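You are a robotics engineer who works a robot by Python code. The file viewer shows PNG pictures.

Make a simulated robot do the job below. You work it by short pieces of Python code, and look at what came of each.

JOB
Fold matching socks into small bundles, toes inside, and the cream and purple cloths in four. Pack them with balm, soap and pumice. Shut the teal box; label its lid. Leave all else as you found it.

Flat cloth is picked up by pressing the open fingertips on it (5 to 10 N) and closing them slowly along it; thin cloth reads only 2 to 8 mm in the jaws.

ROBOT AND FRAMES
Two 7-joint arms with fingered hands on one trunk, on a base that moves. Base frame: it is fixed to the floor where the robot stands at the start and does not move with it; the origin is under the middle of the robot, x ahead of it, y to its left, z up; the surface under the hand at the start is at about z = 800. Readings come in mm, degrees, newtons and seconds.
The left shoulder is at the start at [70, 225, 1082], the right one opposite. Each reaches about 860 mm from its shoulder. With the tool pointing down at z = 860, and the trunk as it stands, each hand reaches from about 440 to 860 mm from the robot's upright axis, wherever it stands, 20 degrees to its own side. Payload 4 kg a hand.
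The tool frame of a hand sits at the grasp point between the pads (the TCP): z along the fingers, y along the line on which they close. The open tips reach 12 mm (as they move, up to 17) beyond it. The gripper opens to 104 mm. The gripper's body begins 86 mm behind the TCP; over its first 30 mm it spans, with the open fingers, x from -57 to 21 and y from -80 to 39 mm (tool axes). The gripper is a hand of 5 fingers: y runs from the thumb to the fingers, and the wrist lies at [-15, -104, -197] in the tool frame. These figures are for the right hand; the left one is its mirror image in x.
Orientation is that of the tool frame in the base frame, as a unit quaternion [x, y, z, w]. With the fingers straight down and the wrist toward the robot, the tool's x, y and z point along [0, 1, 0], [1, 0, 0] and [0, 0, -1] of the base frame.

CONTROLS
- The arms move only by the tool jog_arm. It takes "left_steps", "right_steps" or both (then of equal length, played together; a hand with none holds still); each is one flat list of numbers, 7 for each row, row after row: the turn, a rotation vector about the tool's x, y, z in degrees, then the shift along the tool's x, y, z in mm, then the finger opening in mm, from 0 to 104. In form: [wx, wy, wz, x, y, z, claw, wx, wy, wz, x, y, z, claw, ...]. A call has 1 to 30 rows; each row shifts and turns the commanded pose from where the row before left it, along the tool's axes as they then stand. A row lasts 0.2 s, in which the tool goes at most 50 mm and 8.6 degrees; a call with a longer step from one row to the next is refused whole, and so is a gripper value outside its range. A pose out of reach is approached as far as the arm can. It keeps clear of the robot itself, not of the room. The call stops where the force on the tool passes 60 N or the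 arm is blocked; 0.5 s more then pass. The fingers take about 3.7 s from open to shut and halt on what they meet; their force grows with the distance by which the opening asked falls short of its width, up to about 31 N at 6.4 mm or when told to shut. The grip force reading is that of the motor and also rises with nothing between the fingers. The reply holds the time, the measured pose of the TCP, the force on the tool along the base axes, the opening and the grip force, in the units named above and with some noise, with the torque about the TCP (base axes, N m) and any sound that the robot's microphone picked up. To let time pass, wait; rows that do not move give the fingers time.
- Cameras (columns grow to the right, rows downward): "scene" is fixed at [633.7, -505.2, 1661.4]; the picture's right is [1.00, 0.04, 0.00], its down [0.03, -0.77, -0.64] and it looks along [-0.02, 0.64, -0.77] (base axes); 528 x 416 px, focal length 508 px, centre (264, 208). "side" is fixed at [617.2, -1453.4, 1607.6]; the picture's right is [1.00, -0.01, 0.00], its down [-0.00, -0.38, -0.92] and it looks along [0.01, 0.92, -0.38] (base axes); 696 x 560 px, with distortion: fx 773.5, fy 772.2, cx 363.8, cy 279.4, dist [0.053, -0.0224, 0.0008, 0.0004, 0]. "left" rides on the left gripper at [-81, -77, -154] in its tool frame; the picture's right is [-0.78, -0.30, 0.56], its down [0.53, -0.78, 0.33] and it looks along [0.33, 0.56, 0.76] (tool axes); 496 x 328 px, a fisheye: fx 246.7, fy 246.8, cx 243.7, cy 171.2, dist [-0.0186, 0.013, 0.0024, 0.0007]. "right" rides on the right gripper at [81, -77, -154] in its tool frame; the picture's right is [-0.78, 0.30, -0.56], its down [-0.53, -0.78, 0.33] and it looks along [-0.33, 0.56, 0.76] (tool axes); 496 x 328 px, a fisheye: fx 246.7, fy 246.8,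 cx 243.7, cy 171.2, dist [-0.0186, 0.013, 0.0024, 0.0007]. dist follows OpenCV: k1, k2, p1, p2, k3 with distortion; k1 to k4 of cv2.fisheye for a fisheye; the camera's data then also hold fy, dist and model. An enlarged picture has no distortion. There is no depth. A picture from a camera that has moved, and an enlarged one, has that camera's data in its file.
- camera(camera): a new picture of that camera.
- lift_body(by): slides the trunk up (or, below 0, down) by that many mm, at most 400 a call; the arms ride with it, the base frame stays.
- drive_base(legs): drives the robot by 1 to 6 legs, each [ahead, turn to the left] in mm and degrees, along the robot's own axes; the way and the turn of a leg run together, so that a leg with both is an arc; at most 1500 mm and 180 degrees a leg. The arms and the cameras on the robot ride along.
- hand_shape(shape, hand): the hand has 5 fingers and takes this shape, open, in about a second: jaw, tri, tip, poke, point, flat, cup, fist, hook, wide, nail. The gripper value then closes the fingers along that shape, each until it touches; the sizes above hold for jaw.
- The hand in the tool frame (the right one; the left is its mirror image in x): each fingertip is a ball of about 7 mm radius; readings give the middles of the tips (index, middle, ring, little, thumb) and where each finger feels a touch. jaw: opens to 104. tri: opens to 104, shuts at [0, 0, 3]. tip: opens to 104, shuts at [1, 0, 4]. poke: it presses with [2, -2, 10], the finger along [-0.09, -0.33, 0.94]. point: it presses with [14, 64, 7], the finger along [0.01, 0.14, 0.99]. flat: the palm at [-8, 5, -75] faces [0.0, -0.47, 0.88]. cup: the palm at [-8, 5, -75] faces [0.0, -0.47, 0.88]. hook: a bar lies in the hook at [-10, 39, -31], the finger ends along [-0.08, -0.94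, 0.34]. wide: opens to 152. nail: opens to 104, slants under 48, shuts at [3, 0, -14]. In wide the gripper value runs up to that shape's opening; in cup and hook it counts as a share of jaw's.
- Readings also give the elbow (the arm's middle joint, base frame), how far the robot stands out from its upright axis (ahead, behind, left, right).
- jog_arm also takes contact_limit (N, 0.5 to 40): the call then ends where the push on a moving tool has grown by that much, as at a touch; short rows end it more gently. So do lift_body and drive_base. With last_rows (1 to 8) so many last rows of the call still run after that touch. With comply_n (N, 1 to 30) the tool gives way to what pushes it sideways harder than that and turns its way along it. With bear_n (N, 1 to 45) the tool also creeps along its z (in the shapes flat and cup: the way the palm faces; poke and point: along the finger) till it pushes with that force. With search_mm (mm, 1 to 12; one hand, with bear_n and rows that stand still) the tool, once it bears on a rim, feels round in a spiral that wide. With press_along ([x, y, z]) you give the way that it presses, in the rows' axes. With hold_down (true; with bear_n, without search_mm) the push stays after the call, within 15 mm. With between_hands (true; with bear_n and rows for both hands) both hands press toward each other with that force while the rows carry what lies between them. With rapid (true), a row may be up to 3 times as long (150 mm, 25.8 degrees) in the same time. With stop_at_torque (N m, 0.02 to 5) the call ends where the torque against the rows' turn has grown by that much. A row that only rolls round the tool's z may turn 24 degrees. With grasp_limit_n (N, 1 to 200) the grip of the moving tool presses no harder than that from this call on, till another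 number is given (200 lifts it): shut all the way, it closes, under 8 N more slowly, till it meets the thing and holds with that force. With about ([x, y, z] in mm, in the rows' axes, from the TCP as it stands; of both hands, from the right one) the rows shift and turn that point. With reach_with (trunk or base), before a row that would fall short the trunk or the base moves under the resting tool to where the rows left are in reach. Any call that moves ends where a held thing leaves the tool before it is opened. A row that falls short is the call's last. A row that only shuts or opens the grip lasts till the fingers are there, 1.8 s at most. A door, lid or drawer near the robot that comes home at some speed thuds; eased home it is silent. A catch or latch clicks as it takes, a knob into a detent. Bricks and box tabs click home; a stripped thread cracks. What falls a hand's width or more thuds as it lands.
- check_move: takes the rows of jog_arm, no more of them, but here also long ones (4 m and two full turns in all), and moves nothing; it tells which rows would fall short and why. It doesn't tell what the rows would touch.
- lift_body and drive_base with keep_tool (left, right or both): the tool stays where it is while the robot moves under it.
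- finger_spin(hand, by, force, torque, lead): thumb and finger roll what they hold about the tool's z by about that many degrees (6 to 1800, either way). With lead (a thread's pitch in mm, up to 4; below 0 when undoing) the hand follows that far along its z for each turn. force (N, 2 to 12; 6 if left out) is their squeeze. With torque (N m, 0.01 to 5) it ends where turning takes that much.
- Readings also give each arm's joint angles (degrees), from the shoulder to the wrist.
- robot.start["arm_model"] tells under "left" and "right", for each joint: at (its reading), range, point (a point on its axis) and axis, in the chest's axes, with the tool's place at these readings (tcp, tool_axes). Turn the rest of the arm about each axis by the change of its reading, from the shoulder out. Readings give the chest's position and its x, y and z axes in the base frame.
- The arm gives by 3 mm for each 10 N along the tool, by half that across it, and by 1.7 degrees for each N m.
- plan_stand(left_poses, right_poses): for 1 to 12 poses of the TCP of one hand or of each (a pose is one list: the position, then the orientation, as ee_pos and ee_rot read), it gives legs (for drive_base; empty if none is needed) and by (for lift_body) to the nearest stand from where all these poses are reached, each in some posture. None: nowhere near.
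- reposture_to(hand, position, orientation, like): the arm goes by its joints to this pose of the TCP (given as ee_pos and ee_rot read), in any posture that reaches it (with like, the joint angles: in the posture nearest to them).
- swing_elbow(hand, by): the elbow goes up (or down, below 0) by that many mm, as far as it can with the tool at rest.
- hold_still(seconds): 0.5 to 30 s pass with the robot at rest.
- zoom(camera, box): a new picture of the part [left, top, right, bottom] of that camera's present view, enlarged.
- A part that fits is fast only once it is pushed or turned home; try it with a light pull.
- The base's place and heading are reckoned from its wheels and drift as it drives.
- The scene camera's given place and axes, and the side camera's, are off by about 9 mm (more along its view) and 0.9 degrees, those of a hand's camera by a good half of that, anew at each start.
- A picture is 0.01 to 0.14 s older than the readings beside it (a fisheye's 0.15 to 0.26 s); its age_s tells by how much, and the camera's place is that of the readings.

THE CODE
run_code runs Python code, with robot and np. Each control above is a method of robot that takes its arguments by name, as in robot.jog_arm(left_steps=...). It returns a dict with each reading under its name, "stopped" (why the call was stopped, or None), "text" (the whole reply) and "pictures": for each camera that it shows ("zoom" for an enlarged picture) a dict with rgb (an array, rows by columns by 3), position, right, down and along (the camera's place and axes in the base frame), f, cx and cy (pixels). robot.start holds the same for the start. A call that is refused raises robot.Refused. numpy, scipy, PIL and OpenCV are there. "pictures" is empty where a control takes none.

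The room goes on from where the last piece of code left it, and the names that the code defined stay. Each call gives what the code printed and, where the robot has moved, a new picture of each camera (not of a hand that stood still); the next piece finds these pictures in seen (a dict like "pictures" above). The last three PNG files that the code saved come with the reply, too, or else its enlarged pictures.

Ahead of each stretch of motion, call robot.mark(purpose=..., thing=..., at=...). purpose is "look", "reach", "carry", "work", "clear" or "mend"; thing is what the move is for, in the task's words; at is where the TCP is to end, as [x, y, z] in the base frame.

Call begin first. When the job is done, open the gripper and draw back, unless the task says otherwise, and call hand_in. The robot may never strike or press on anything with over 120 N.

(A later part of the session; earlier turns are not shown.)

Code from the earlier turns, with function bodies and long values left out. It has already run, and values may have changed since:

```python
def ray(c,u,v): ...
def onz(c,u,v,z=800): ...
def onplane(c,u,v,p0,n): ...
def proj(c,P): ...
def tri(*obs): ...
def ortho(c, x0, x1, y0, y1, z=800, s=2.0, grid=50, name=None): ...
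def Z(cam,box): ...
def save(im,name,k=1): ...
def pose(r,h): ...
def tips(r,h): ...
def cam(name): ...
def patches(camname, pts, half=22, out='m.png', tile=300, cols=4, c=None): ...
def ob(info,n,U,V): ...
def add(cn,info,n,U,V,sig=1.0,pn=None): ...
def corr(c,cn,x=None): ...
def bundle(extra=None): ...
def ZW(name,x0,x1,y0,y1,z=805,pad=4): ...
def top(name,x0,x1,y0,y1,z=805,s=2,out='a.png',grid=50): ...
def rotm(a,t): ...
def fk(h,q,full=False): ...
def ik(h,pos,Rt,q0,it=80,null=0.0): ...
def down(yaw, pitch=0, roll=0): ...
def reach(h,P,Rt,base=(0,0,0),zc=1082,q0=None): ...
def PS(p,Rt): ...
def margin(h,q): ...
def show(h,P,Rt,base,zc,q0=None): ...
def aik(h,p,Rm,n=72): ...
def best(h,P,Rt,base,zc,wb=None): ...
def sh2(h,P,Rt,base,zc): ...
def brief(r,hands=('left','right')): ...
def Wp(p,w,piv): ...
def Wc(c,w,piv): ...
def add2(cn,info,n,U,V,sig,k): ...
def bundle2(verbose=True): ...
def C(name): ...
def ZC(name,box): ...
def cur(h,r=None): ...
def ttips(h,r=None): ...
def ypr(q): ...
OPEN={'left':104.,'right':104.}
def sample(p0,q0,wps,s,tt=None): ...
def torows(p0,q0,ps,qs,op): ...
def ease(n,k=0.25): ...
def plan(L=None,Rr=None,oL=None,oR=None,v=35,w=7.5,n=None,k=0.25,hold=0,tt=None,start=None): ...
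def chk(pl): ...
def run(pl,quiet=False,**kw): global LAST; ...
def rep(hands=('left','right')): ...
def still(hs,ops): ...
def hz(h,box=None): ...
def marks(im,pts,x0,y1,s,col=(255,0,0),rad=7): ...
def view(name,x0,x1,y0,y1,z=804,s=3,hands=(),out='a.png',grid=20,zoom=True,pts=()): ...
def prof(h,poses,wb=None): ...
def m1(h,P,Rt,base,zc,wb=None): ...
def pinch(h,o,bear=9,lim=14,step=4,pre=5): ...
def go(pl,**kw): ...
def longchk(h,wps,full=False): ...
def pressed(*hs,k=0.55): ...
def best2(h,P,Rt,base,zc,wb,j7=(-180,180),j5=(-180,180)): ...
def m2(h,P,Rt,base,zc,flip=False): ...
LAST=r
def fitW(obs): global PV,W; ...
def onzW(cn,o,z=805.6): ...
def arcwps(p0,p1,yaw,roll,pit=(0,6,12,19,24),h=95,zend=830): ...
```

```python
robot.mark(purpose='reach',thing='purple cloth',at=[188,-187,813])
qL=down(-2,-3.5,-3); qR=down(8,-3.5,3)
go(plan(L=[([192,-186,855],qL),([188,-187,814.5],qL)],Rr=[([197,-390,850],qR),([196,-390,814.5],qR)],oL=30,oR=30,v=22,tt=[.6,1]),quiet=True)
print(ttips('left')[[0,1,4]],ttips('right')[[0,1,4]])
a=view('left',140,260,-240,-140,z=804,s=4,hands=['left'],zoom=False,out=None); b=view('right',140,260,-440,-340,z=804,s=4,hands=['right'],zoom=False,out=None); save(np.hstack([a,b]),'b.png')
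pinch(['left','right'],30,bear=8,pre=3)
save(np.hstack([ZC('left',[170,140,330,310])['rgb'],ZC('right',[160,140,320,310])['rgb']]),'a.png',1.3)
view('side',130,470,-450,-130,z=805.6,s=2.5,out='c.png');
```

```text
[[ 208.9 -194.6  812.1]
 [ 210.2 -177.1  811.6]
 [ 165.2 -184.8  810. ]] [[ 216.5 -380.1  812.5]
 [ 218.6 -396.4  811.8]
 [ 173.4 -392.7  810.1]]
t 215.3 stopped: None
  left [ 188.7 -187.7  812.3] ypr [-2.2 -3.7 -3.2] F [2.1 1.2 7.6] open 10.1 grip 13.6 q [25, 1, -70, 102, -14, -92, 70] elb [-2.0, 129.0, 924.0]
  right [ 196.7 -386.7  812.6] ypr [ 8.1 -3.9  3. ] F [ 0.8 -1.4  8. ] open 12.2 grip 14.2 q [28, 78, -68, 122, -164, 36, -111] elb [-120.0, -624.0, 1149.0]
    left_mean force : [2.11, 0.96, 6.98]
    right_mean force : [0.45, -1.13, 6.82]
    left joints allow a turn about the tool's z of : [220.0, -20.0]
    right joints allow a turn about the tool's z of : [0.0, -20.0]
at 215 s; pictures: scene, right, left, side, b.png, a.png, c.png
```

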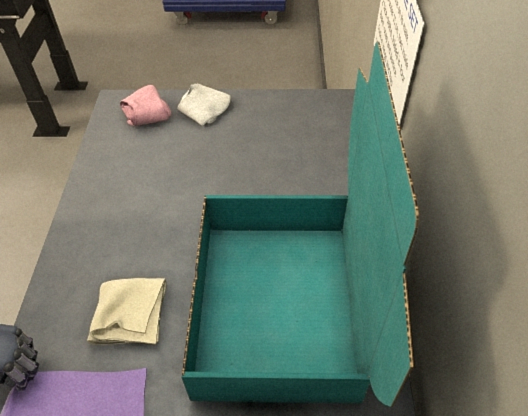

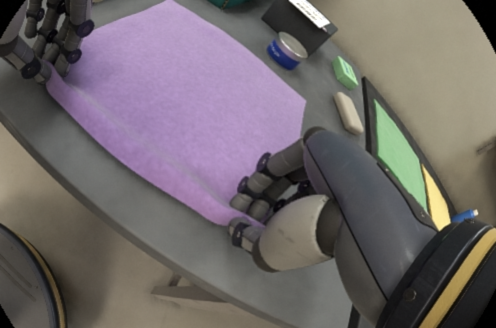

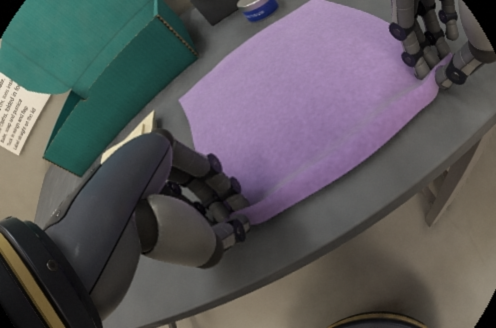

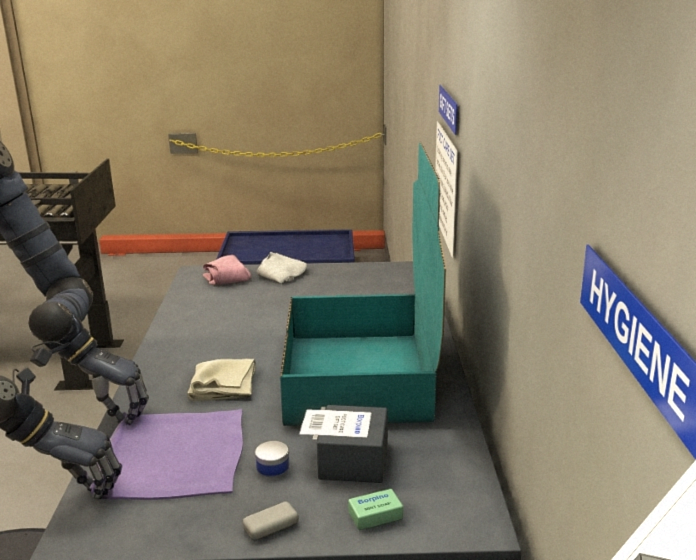

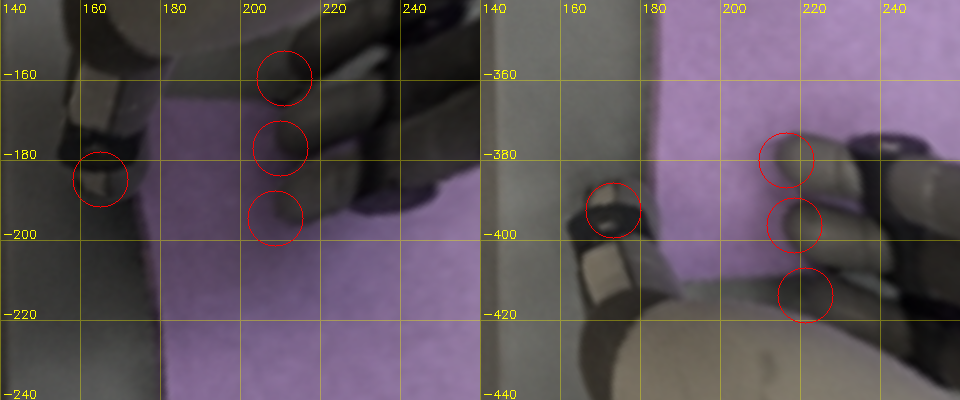

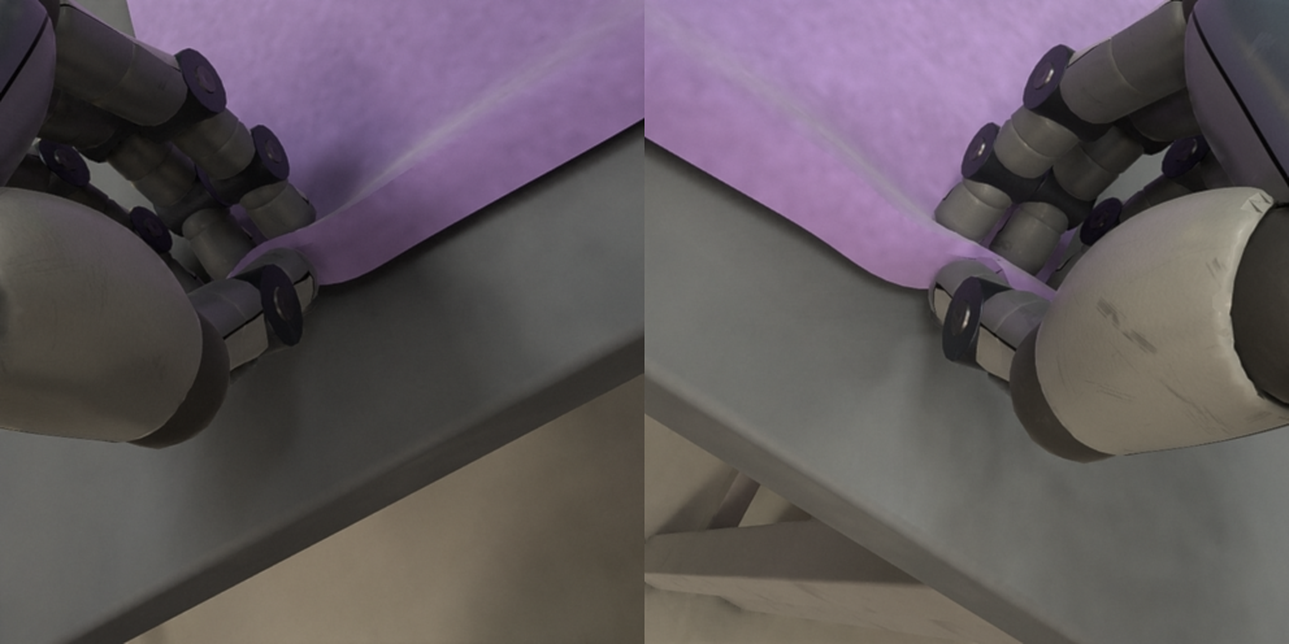

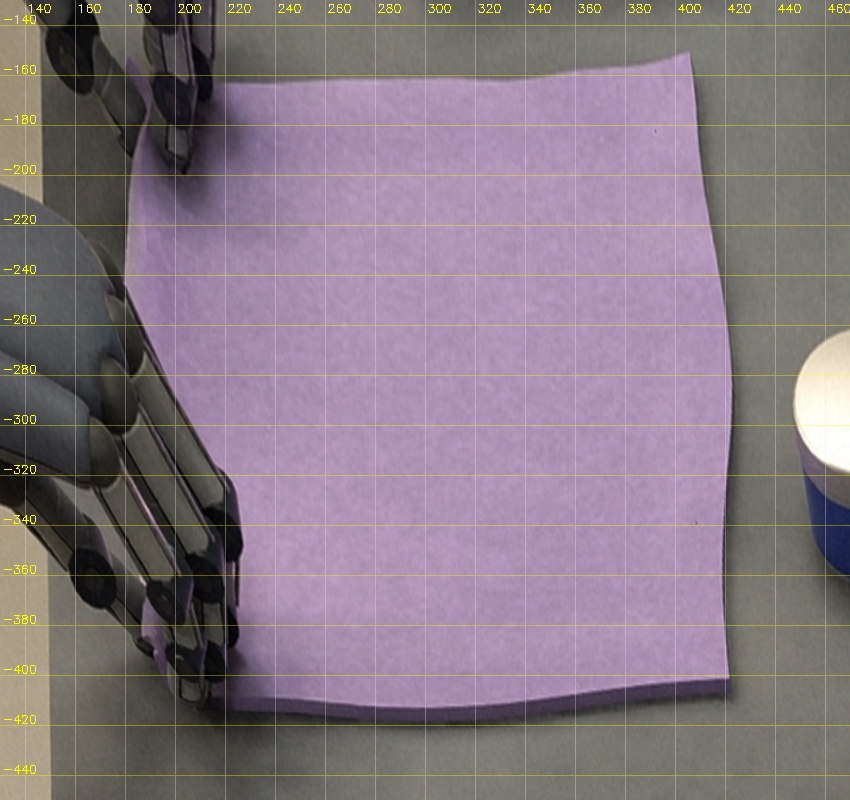

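```python
robot.mark(purpose='work',thing='purple cloth, first fold',at=[383,-177,826])
pl=plan(L=arcwps([189,-187],[381,-177],(-2,0),-7,zend=827),Rr=arcwps([197,-388],[397,-379],(8,6),7,zend=827),v=16,start=pressed('left','right'),tt=[.14,.33,.55,.79,1])
go(pl)
save(ZW('side',260,460,-420,-140,820),'b.png',1.4)
a=view('left',260,460,-430,-130,z=805,s=2.5,zoom=False,out=None); b=view('right',260,460,-430,-130,z=805,s=2.5,zoom=False,out=None); save(np.hstack([a,b]),'a.png')
```

```text
t 220.5 stopped: None
  left [ 380.8 -177.6  827. ] ypr [-0.2 24.1 -7. ] F [-0.5 -1.6  0.2] open 6.5 grip 14.1 q [66, -7, -77, 44, 55, -70, 55] elb [152.0, 80.0, 1092.0]
  right [ 397.  -381.1  825.7] ypr [ 6.  24.2  7.1] F [-1.1  2.8  2.2] open 10.8 grip 13.9 q [59, 37, -62, 59, -111, 70, -167] elb [76.0, -496.0, 1088.0]
    left joints allow a turn about the tool's z of : [60.0, -20.0]
    right joints allow a turn about the tool's z of : [80.0, 0.0]
at 221 s; pictures: scene, right, left, side, b.png, a.png
```

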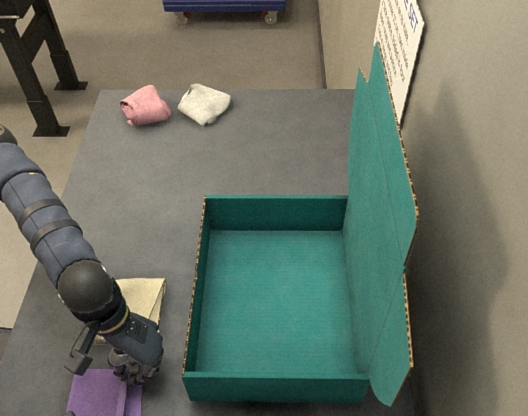

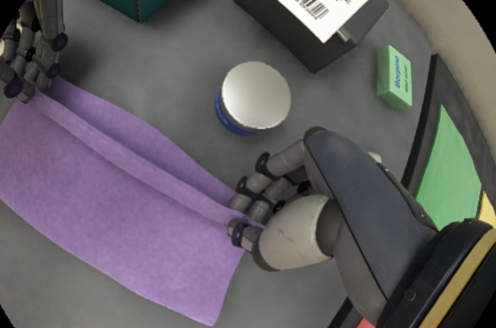

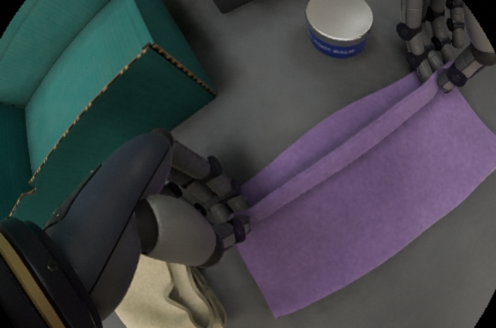

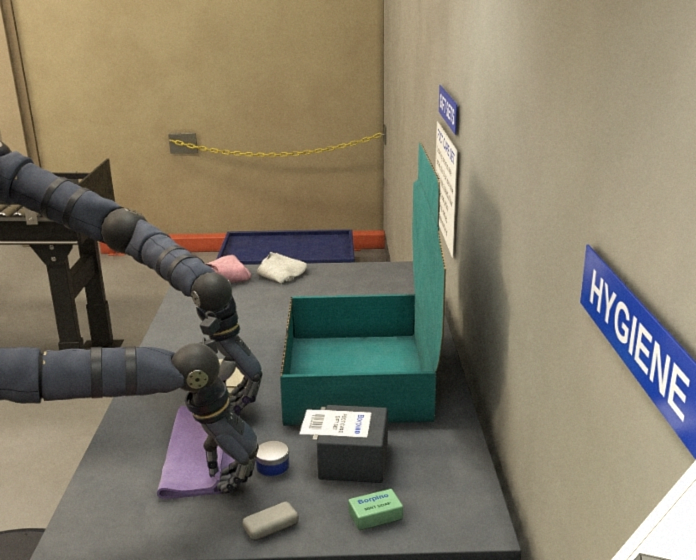

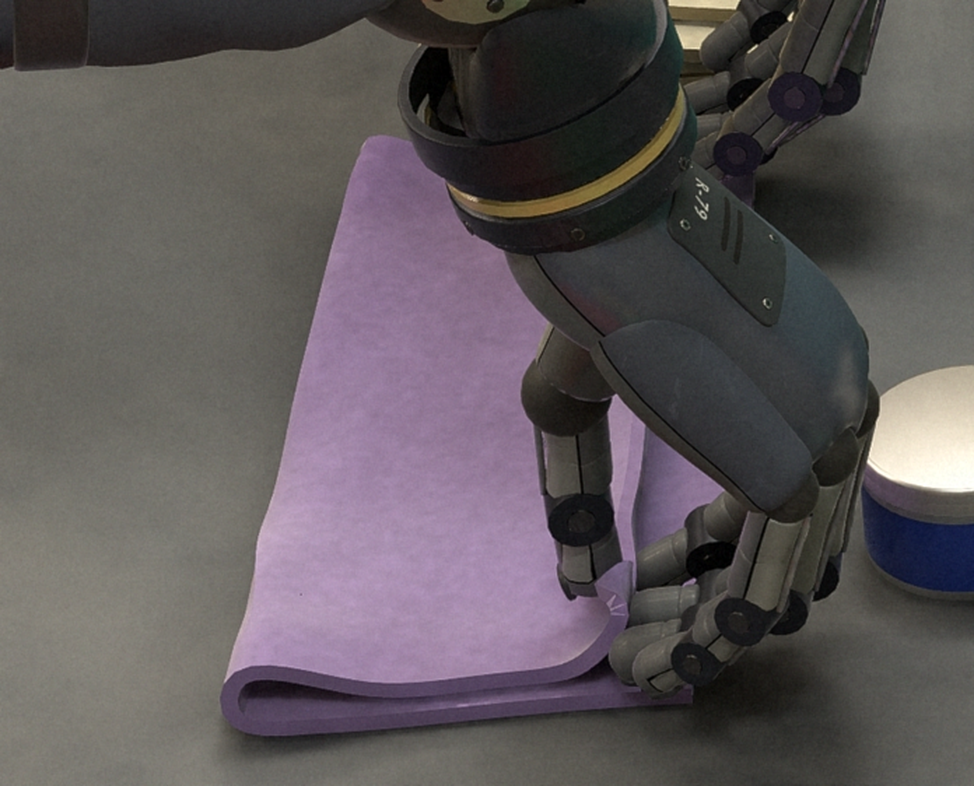

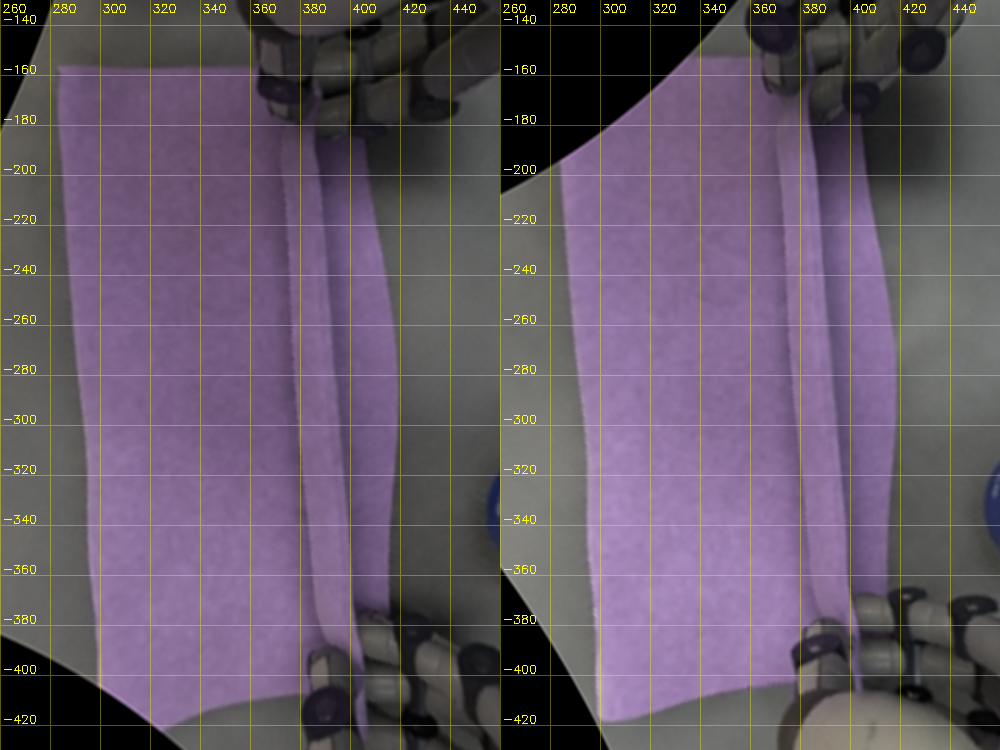

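```python
robot.mark(purpose='clear',thing='purple cloth',at=[400,-177,880])
go(plan(L=[([391,-177,827],down(0,14,-7))],Rr=[([406,-380,826],down(6,14,7))],oL=[26],oR=[26],n=6,k=0),quiet=True)
go(plan(L=[([407,-177,832],down(0,6,-7)),([400,-165,880],down(-5,0,-5))],Rr=[([421,-380,832],down(4,6,7)),([408,-380,880],down(-5,0,3))],v=14))
view('side',260,460,-430,-130,z=808,s=2.5,out='b.png')
a=view('left',260,460,-430,-130,z=809,s=2.5,zoom=False,out=None); b=view('right',260,460,-430,-130,z=809,s=2.5,zoom=False,out=None); save(np.hstack([a,b]),'a.png')
print('pull'); longchk('right',[([365,-385,870],down(-87,7)),([365,-385,815],down(-87,7)),([358,-280,910],down(-87,-8)),([352,-185,835],down(-87,-22)),([352,-150,845],down(-87,-6))])
print('push'); longchk('right',[([360,-280,890],down(-50,0)),([353,-172,870],down(-87,-7)),([353,-172,815],down(-87,-7)),([358,-280,910],down(-87,12)),([365,-370,835],down(-87,24)),([365,-400,845],down(-87,6))])
```

```text
t 224.4 stopped: None
  left [ 400.4 -164.3  880.3] ypr [-4.5  0.  -5.1] F [ 0.6 -0.5 -1.1] open 24.8 grip 0.1 q [71, 5, -88, 73, 38, -66, 75] elb [167.0, 149.0, 1113.0]
  right [ 408.4 -380.3  880.5] ypr [-4.8  0.3  3.1] F [ 1.7  0.5 -1.5] open 26.6 grip 0.0 q [52, 50, -59, 89, -136, 59, -136] elb [20.0, -549.0, 1089.0]
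    left joints allow a turn about the tool's z of : [100.0, -60.0]
    right joints allow a turn about the tool's z of : [130.0, -20.0]
pull
right right hand would fall short: row 3, 4, 5 (row 3: the arm would meet the other arm; short by 47.0 mm and 5.0 degrees; the last pose is in reach with the trunk moved by 100.0 mm; with reach_with the robot looks for a place from which the rows are in reach)

push
right right hand would fall short: row 2, 3, 4 (row 2: the arm would meet the other arm; short by 105.0 mm and 36.0 degrees; another posture of the arm reaches the last pose; with reach_with the robot looks for a place from which the rows are in reach)
at 224 s; pictures: scene, right, left, side, b.png, a.png
```

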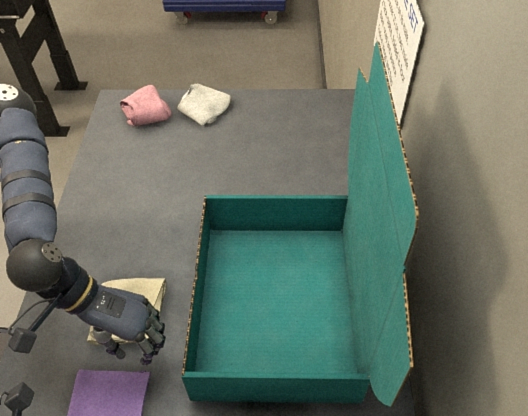

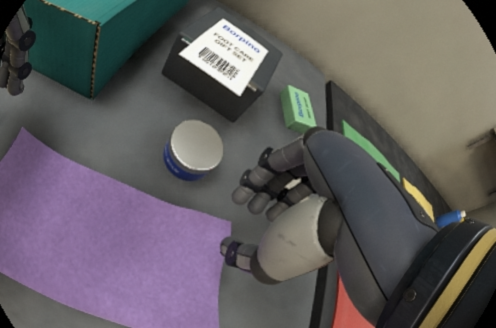

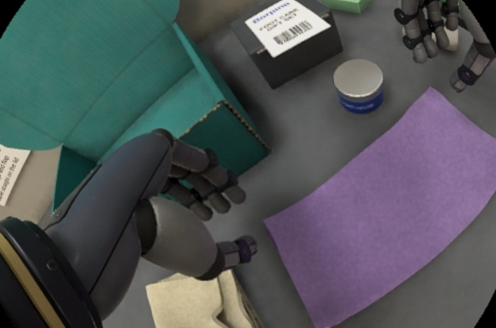

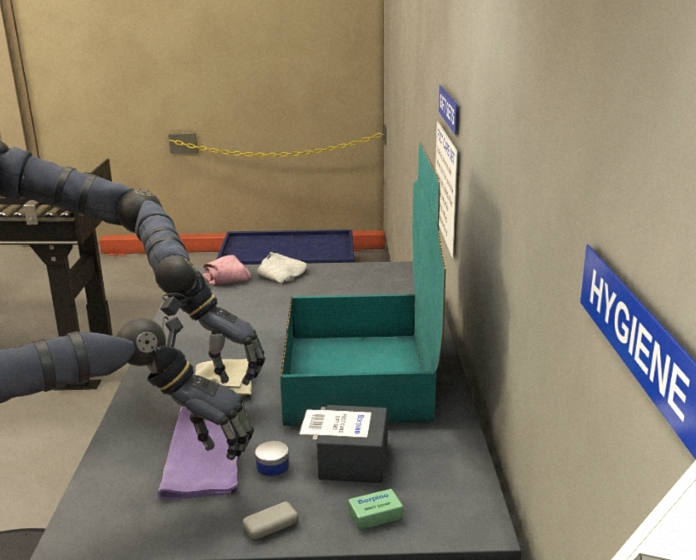

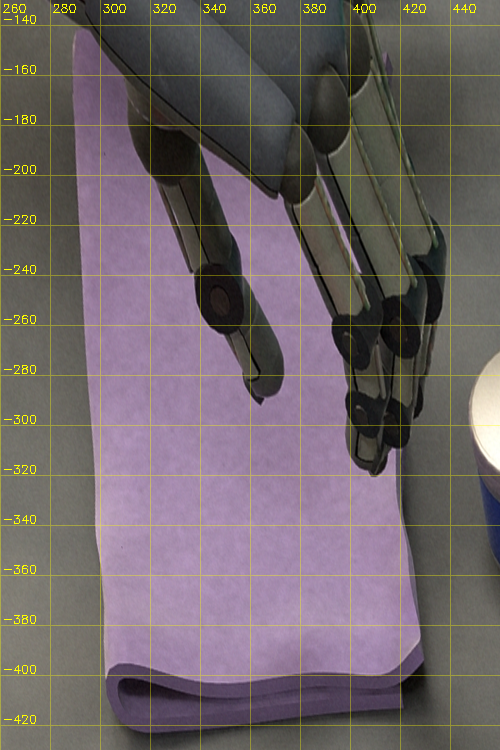

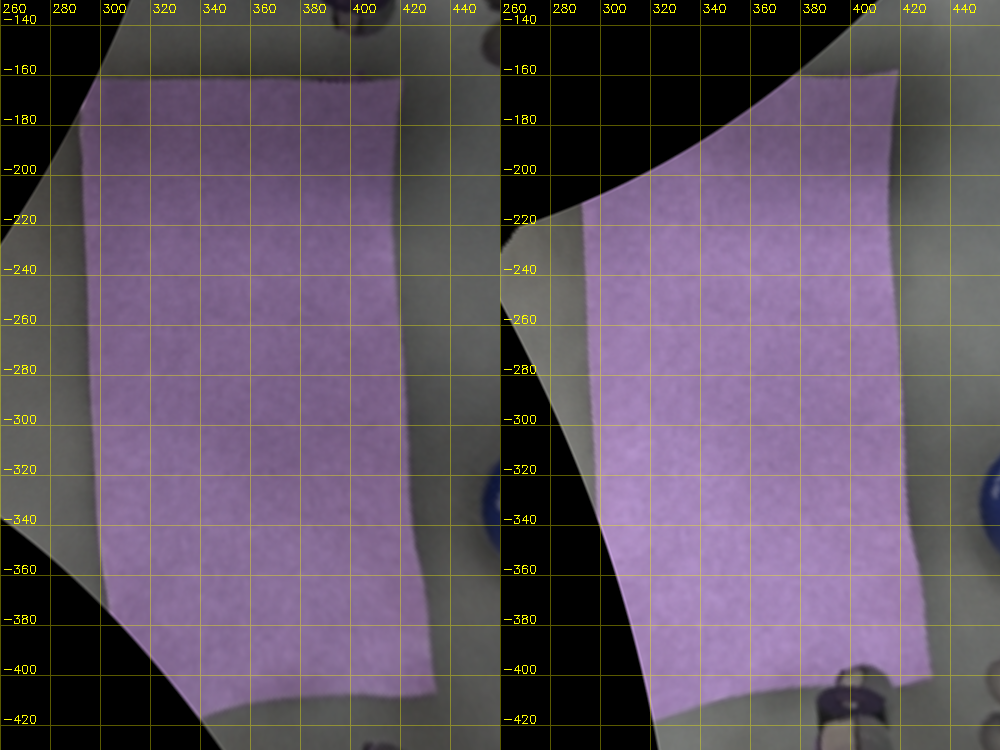

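```python
def longchk2(Lw,Rw):
    n=max(len(Lw),len(Rw)); Lw=Lw+[Lw[-1]]*(n-len(Lw)); Rw=Rw+[Rw[-1]]*(n-len(Rw)); kw={}
    for h,wps in (('left',Lw),('right',Rw)):
        p0,q0=cur(h); kw[h+'_steps']=torows(p0,q0,np.array([w[0] for w in wps],float),[w[1] for w in wps],[OPEN[h]]*n)
    t=robot.check_move(**kw)['text']; print(t.split('left fingertips')[0])
Lp=[([330,250,960],down(-10))]
longchk2(Lp,[([372,-393,870],down(-87,7)),([372,-393,815],down(-87,7)),([366,-285,910],down(-87,-8)),([360,-190,835],down(-87,-22)),([360,-160,845],down(-87,-6))])
```

```text
every row is in reach
at 224 s; pictures: scene, side
```

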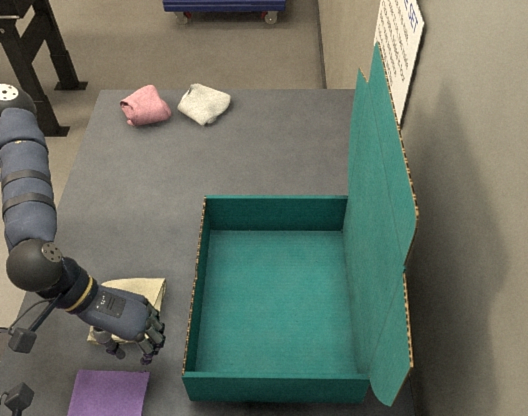

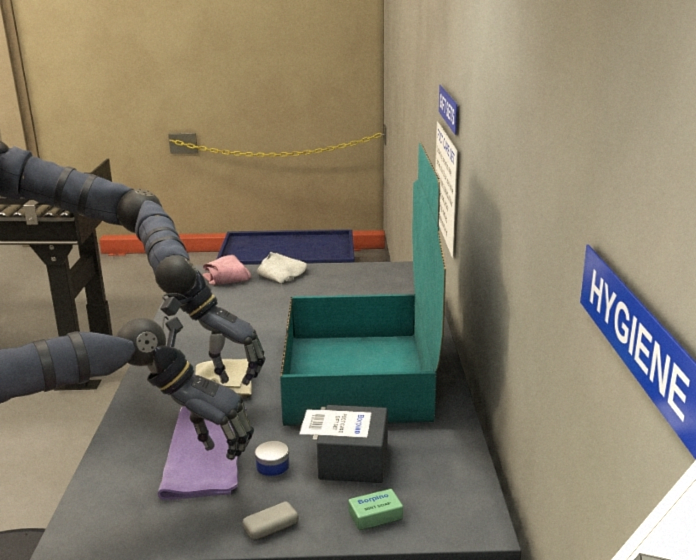

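```python
robot.mark(purpose='reach',thing='purple cloth, folded end',at=[372,-393,816])
qR=down(-86,7)
pl=plan(L=[([370,0,930],down(-8)),([320,200,955],down(-10)),([300,260,960],down(-10))],Rr=[([395,-388,882],down(-35,3)),([374,-394,865],down(-80,6)),([372,-394,835],qR)],oL=104,oR=36,v=40,tt=[.4,.8,1])
go(pl)
view('right',280,460,-450,-300,z=809,s=4,hands=['right'],zoom=False,out='a.png'); print(ttips('right'))
```

```text
t 228.7 stopped: None
  left [301.2 260.  961. ] ypr [-10.3   0.    0. ] F [ 0.8 -0.5 -0.3] open 101.5 grip 0.0 q [76, 78, -86, 115, 62, -51, 37] elb [-52.0, 463.0, 1201.0]
  right [ 372.5 -393.4  835.1] ypr [-86.1   7.    0.2] F [0.  0.  0.8] open 36.0 grip 0.0 q [60, 36, -73, 75, -138, 99, -58] elb [84.0, -488.0, 1089.0]
    left joints allow a turn about the tool's z of : [190.0, -140.0]
    right joints allow a turn about the tool's z of : [60.0, -100.0]
[[ 380.2 -417.1  827.9]
 [ 362.5 -417.8  828.4]
 [ 347.9 -420.5  831.6]
 [ 331.7 -425.6  843. ]
 [ 370.7 -367.2  835.7]]
at 229 s; pictures: scene, right, left, side, a.png
```

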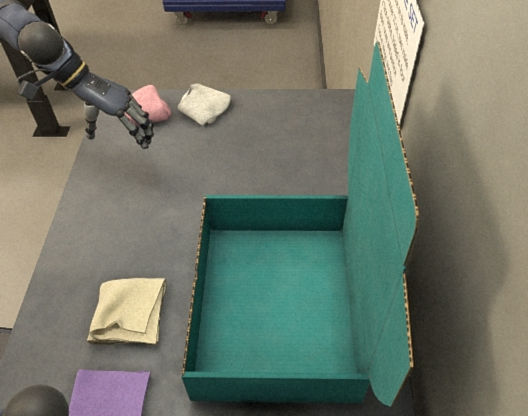

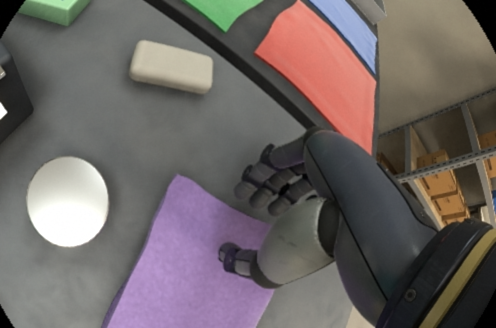

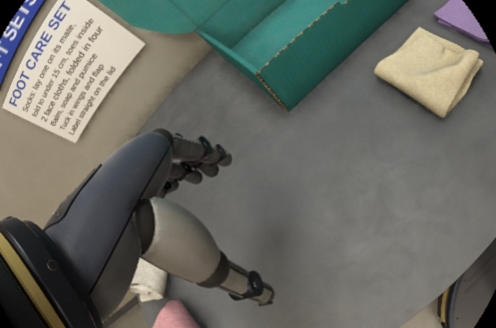

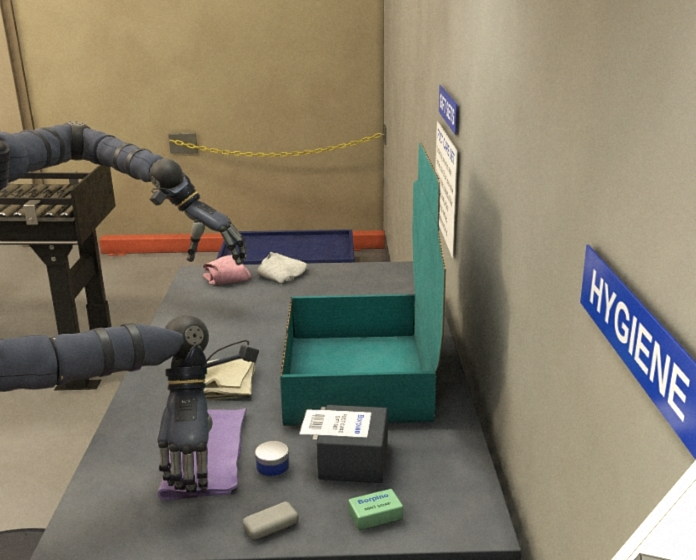

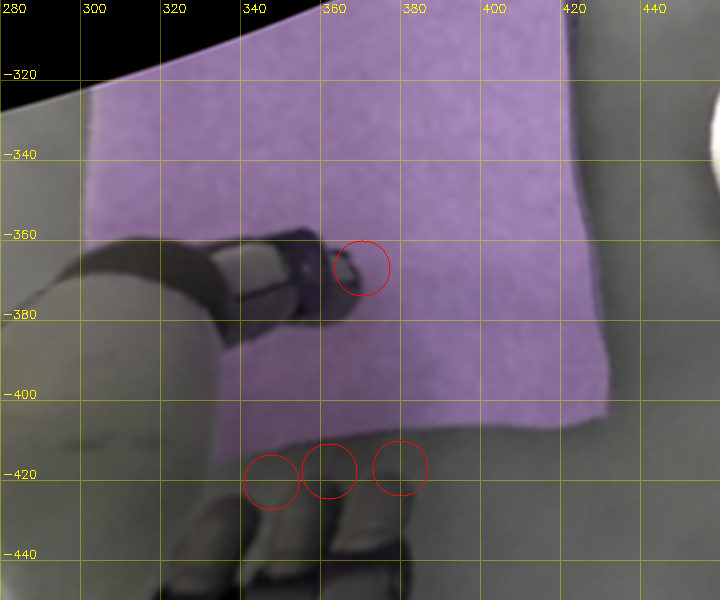

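```python
go(plan(Rr=[([372,-393,817],down(-86,6))],v=10),quiet=True)
pinch('right',36,bear=8,pre=4); print(LAST['right_fingertips'])
save(ZW('side',280,450,-440,-340,815),'b.png',1.3)
if LAST['right_opening']>6 and LAST['right_grasp_force']>8:
    robot.mark(purpose='work',thing='purple cloth, second fold',at=[360,-195,835])
    go(plan(Rr=[([372,-386,850],down(-86,2)),([370,-353,892],down(-86,-5))],v=14,start=pressed('right')))
    save(ZW('side',280,450,-440,-240,860),'a.png',1.3); save(ZC('right',[100,100,340,328]),'c.png',2)
```

```text
t 233.6 stopped: None
  right [ 372.1 -390.7  813.1] ypr [-86.2   6.3   0.5] F [ 0.4 -0.2  8. ] open 14.4 grip 14.1 q [59, 34, -74, 73, -139, 97, -57] elb [84.0, -480.0, 1080.0]
    left_mean force : [0.89, -0.4, -0.4]
    right_mean force : [-0.83, -1.04, 6.65]
    right joints allow a turn about the tool's z of : [60.0, -100.0]
[[5.2, 12.5, 2.7], [-11.1, 13.0, 3.2], [-26.7, 11.1, 1.3], [-43.1, 12.1, -12.3], [-0.6, -5.2, 1.1]]
t 235.9 stopped: None
  right [ 370.1 -354.1  891.6] ypr [-85.7  -5.1  -0.6] F [-0.4 -0.2 -0.8] open 13.3 grip 14.0 q [78, 29, -96, 78, -128, 107, -46] elb [129.0, -456.0, 1156.0]
    right joints allow a turn about the tool's z of : [110.0, -120.0]
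at 236 s; pictures: scene, right, side, b.png, a.png, c.png
```

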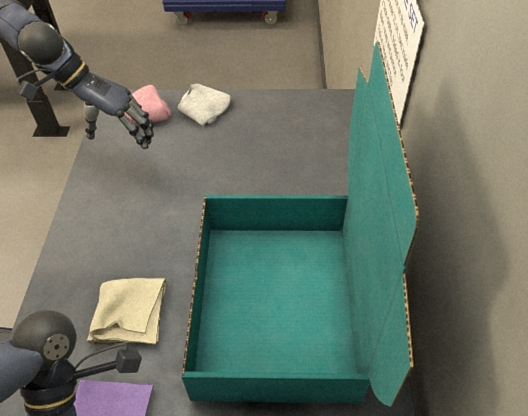

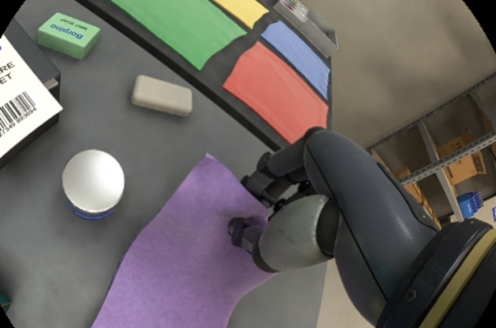

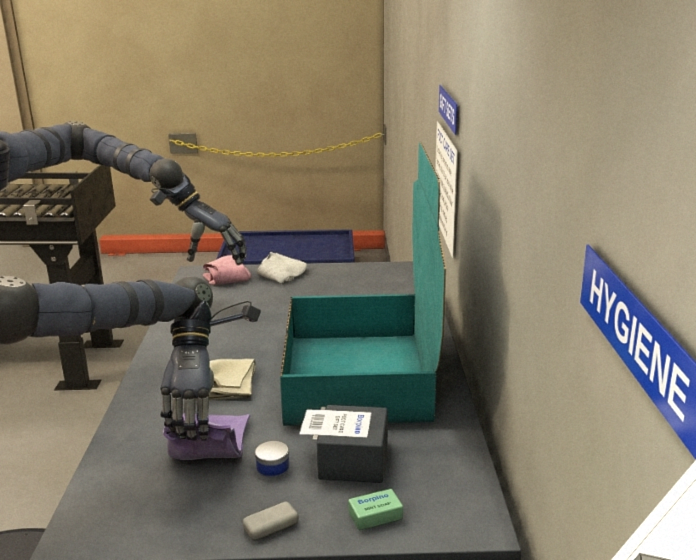

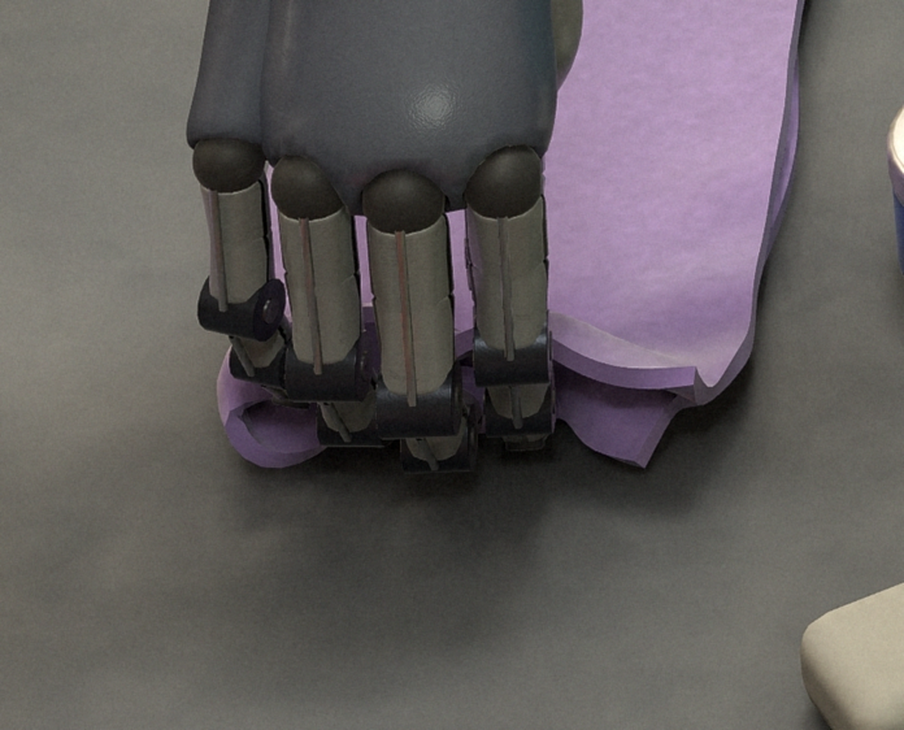

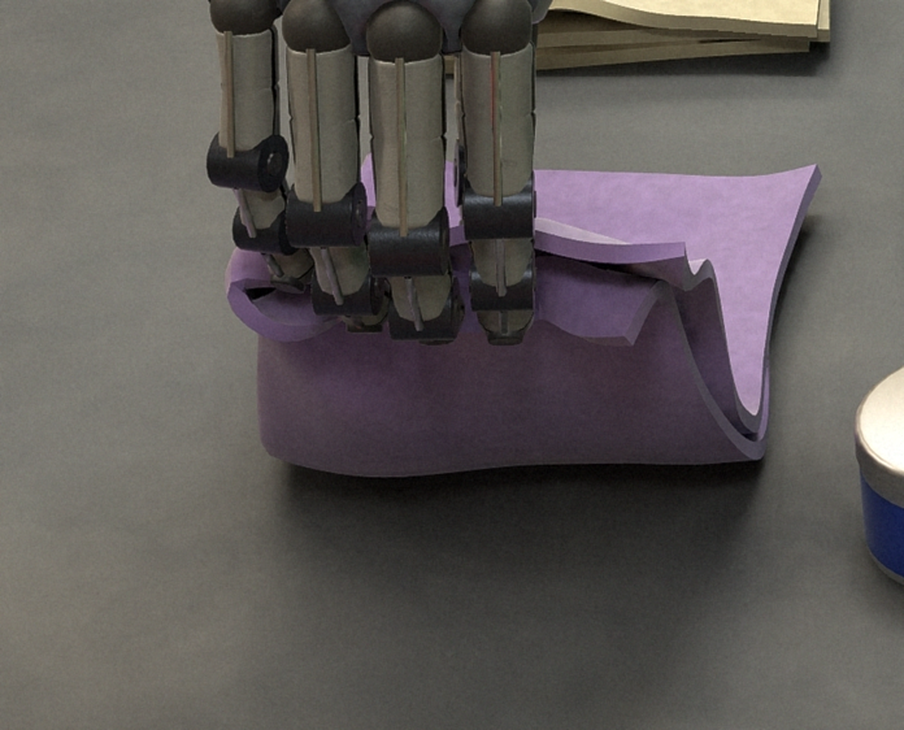

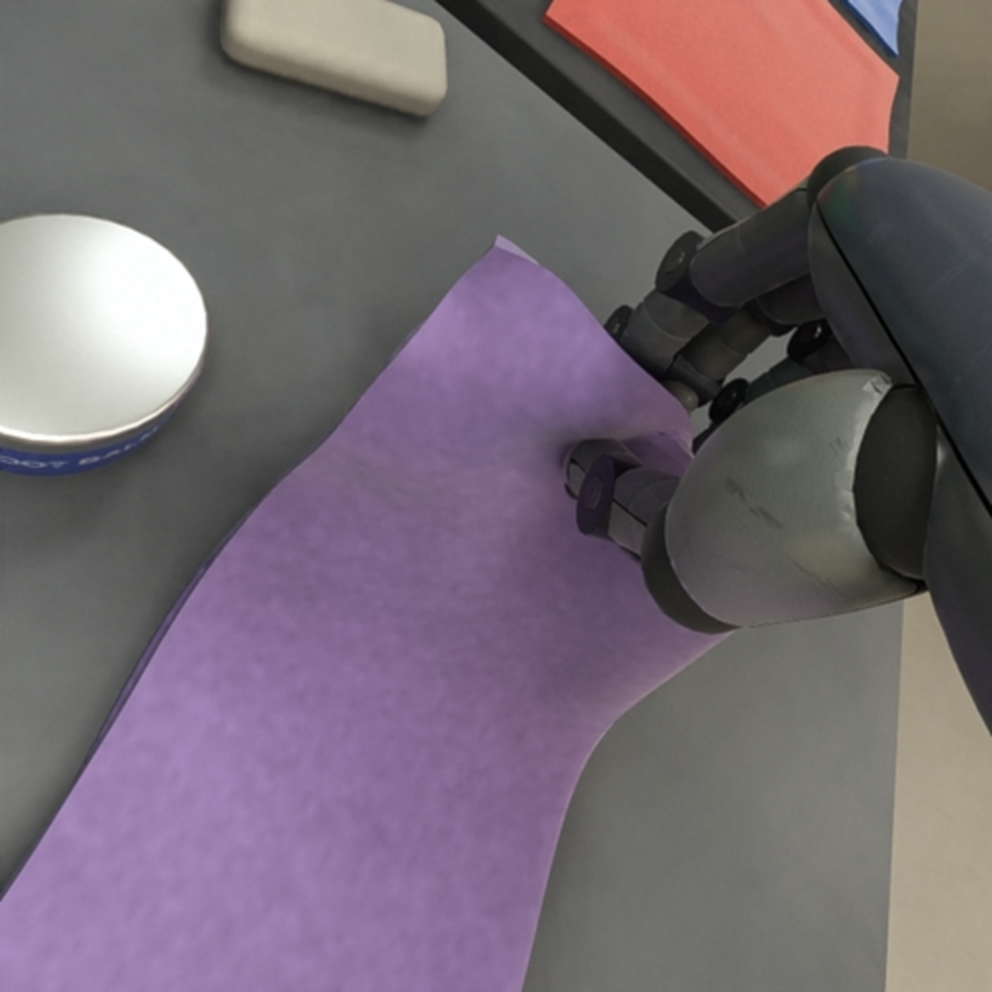

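```python
view('scene',250,460,-260,-130,z=809,s=3,out='c.png')
go(plan(Rr=[([369,-300,908],down(-87,-12)),([368,-243,885],down(-88,-19)),([368,-208,840],down(-88,-24))],v=15))
save(ZW('side',280,450,-320,-160,825),'a.png',1.3); z=ZC('right',[100,100,340,328]); ortho(z,270,460,-330,-140,809,3.5,20,'b.png');
```

```text
t 239.6 stopped: None
  right [ 368.5 -207.4  839.9] ypr [-87.9 -23.9   0.4] F [1.6 0.2 1.1] open 13.3 grip 14.3 q [70, -8, -107, 41, -132, 114, -40] elb [148.0, -248.0, 1105.0]
    right joints allow a turn about the tool's z of : [10.0, -140.0]
at 240 s; pictures: scene, right, side, c.png, a.png, b.png
```

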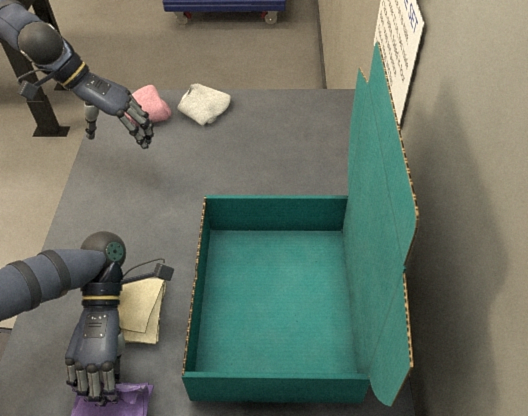

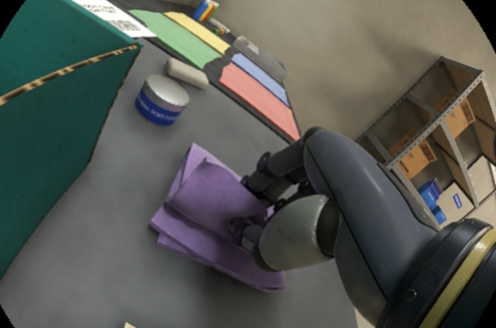

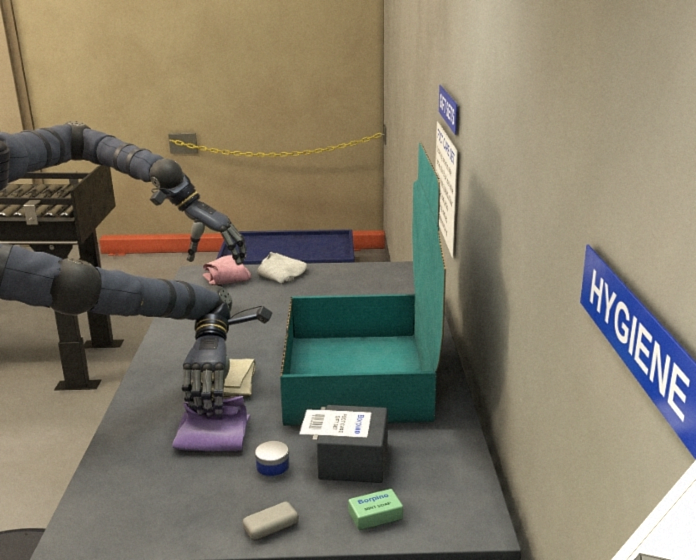

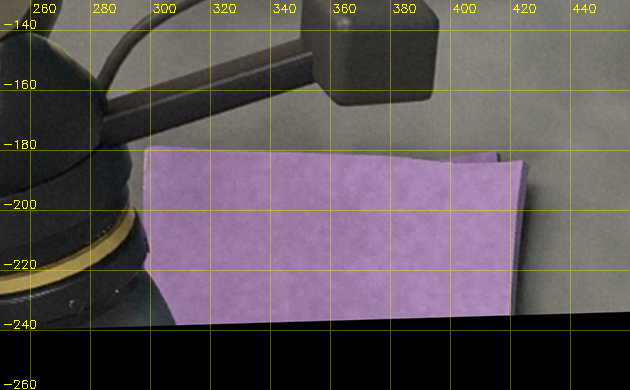

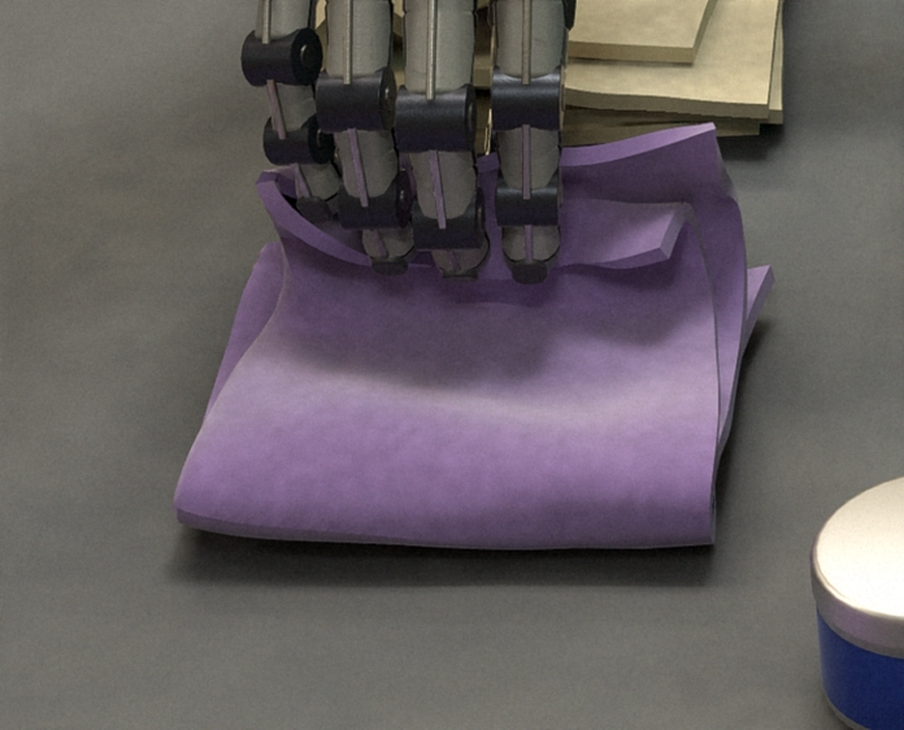

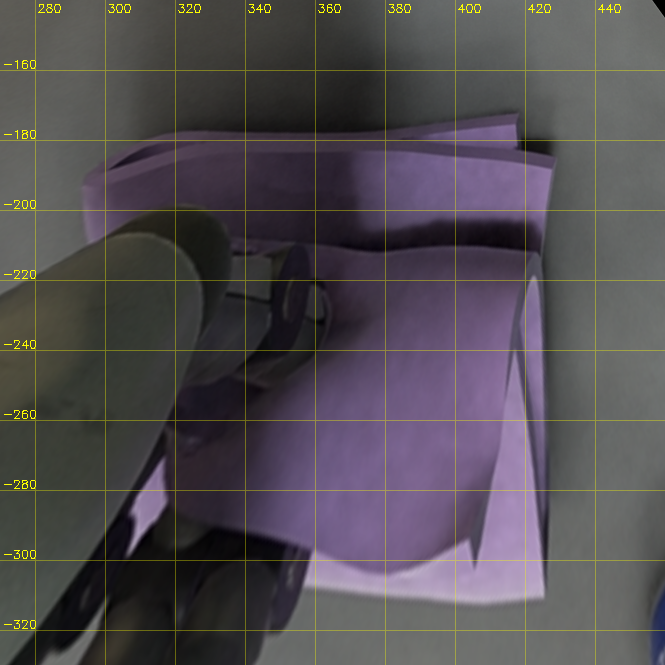

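```python
go(plan(Rr=[([369,-201,835],down(-88,-22))],v=5),quiet=True)
robot.mark(purpose='clear',thing='purple cloth',at=[369,-180,885])
go(plan(Rr=[([369,-188,835],down(-88,-13))],oR=[28],n=6,k=0),quiet=True)
go(plan(Rr=[([369,-172,840],down(-88,-5)),([366,-175,885],down(-80,0)),([350,-240,915],down(-50,0))],oR=30,v=20))
z=ZC('right',[60,60,340,328]); ortho(z,270,460,-330,-140,815,3.5,20,'b.png'); save(ZW('side',280,450,-320,-160,825),'a.png',1.3); save(ZW('scene',270,460,-230,-140,815),'c.png',1.5)
```

```text
t 245.5 stopped: None
  right [ 350.2 -240.3  914.6] ypr [-49.9   0.    0.3] F [-0.2  0.6  0. ] open 30.6 grip 0.0 q [85, 28, -103, 97, -128, 95, -58] elb [138.0, -450.0, 1191.0]
    right joints allow a turn about the tool's z of : [260.0, -90.0]
at 245 s; pictures: scene, right, side, b.png, a.png, c.png
```

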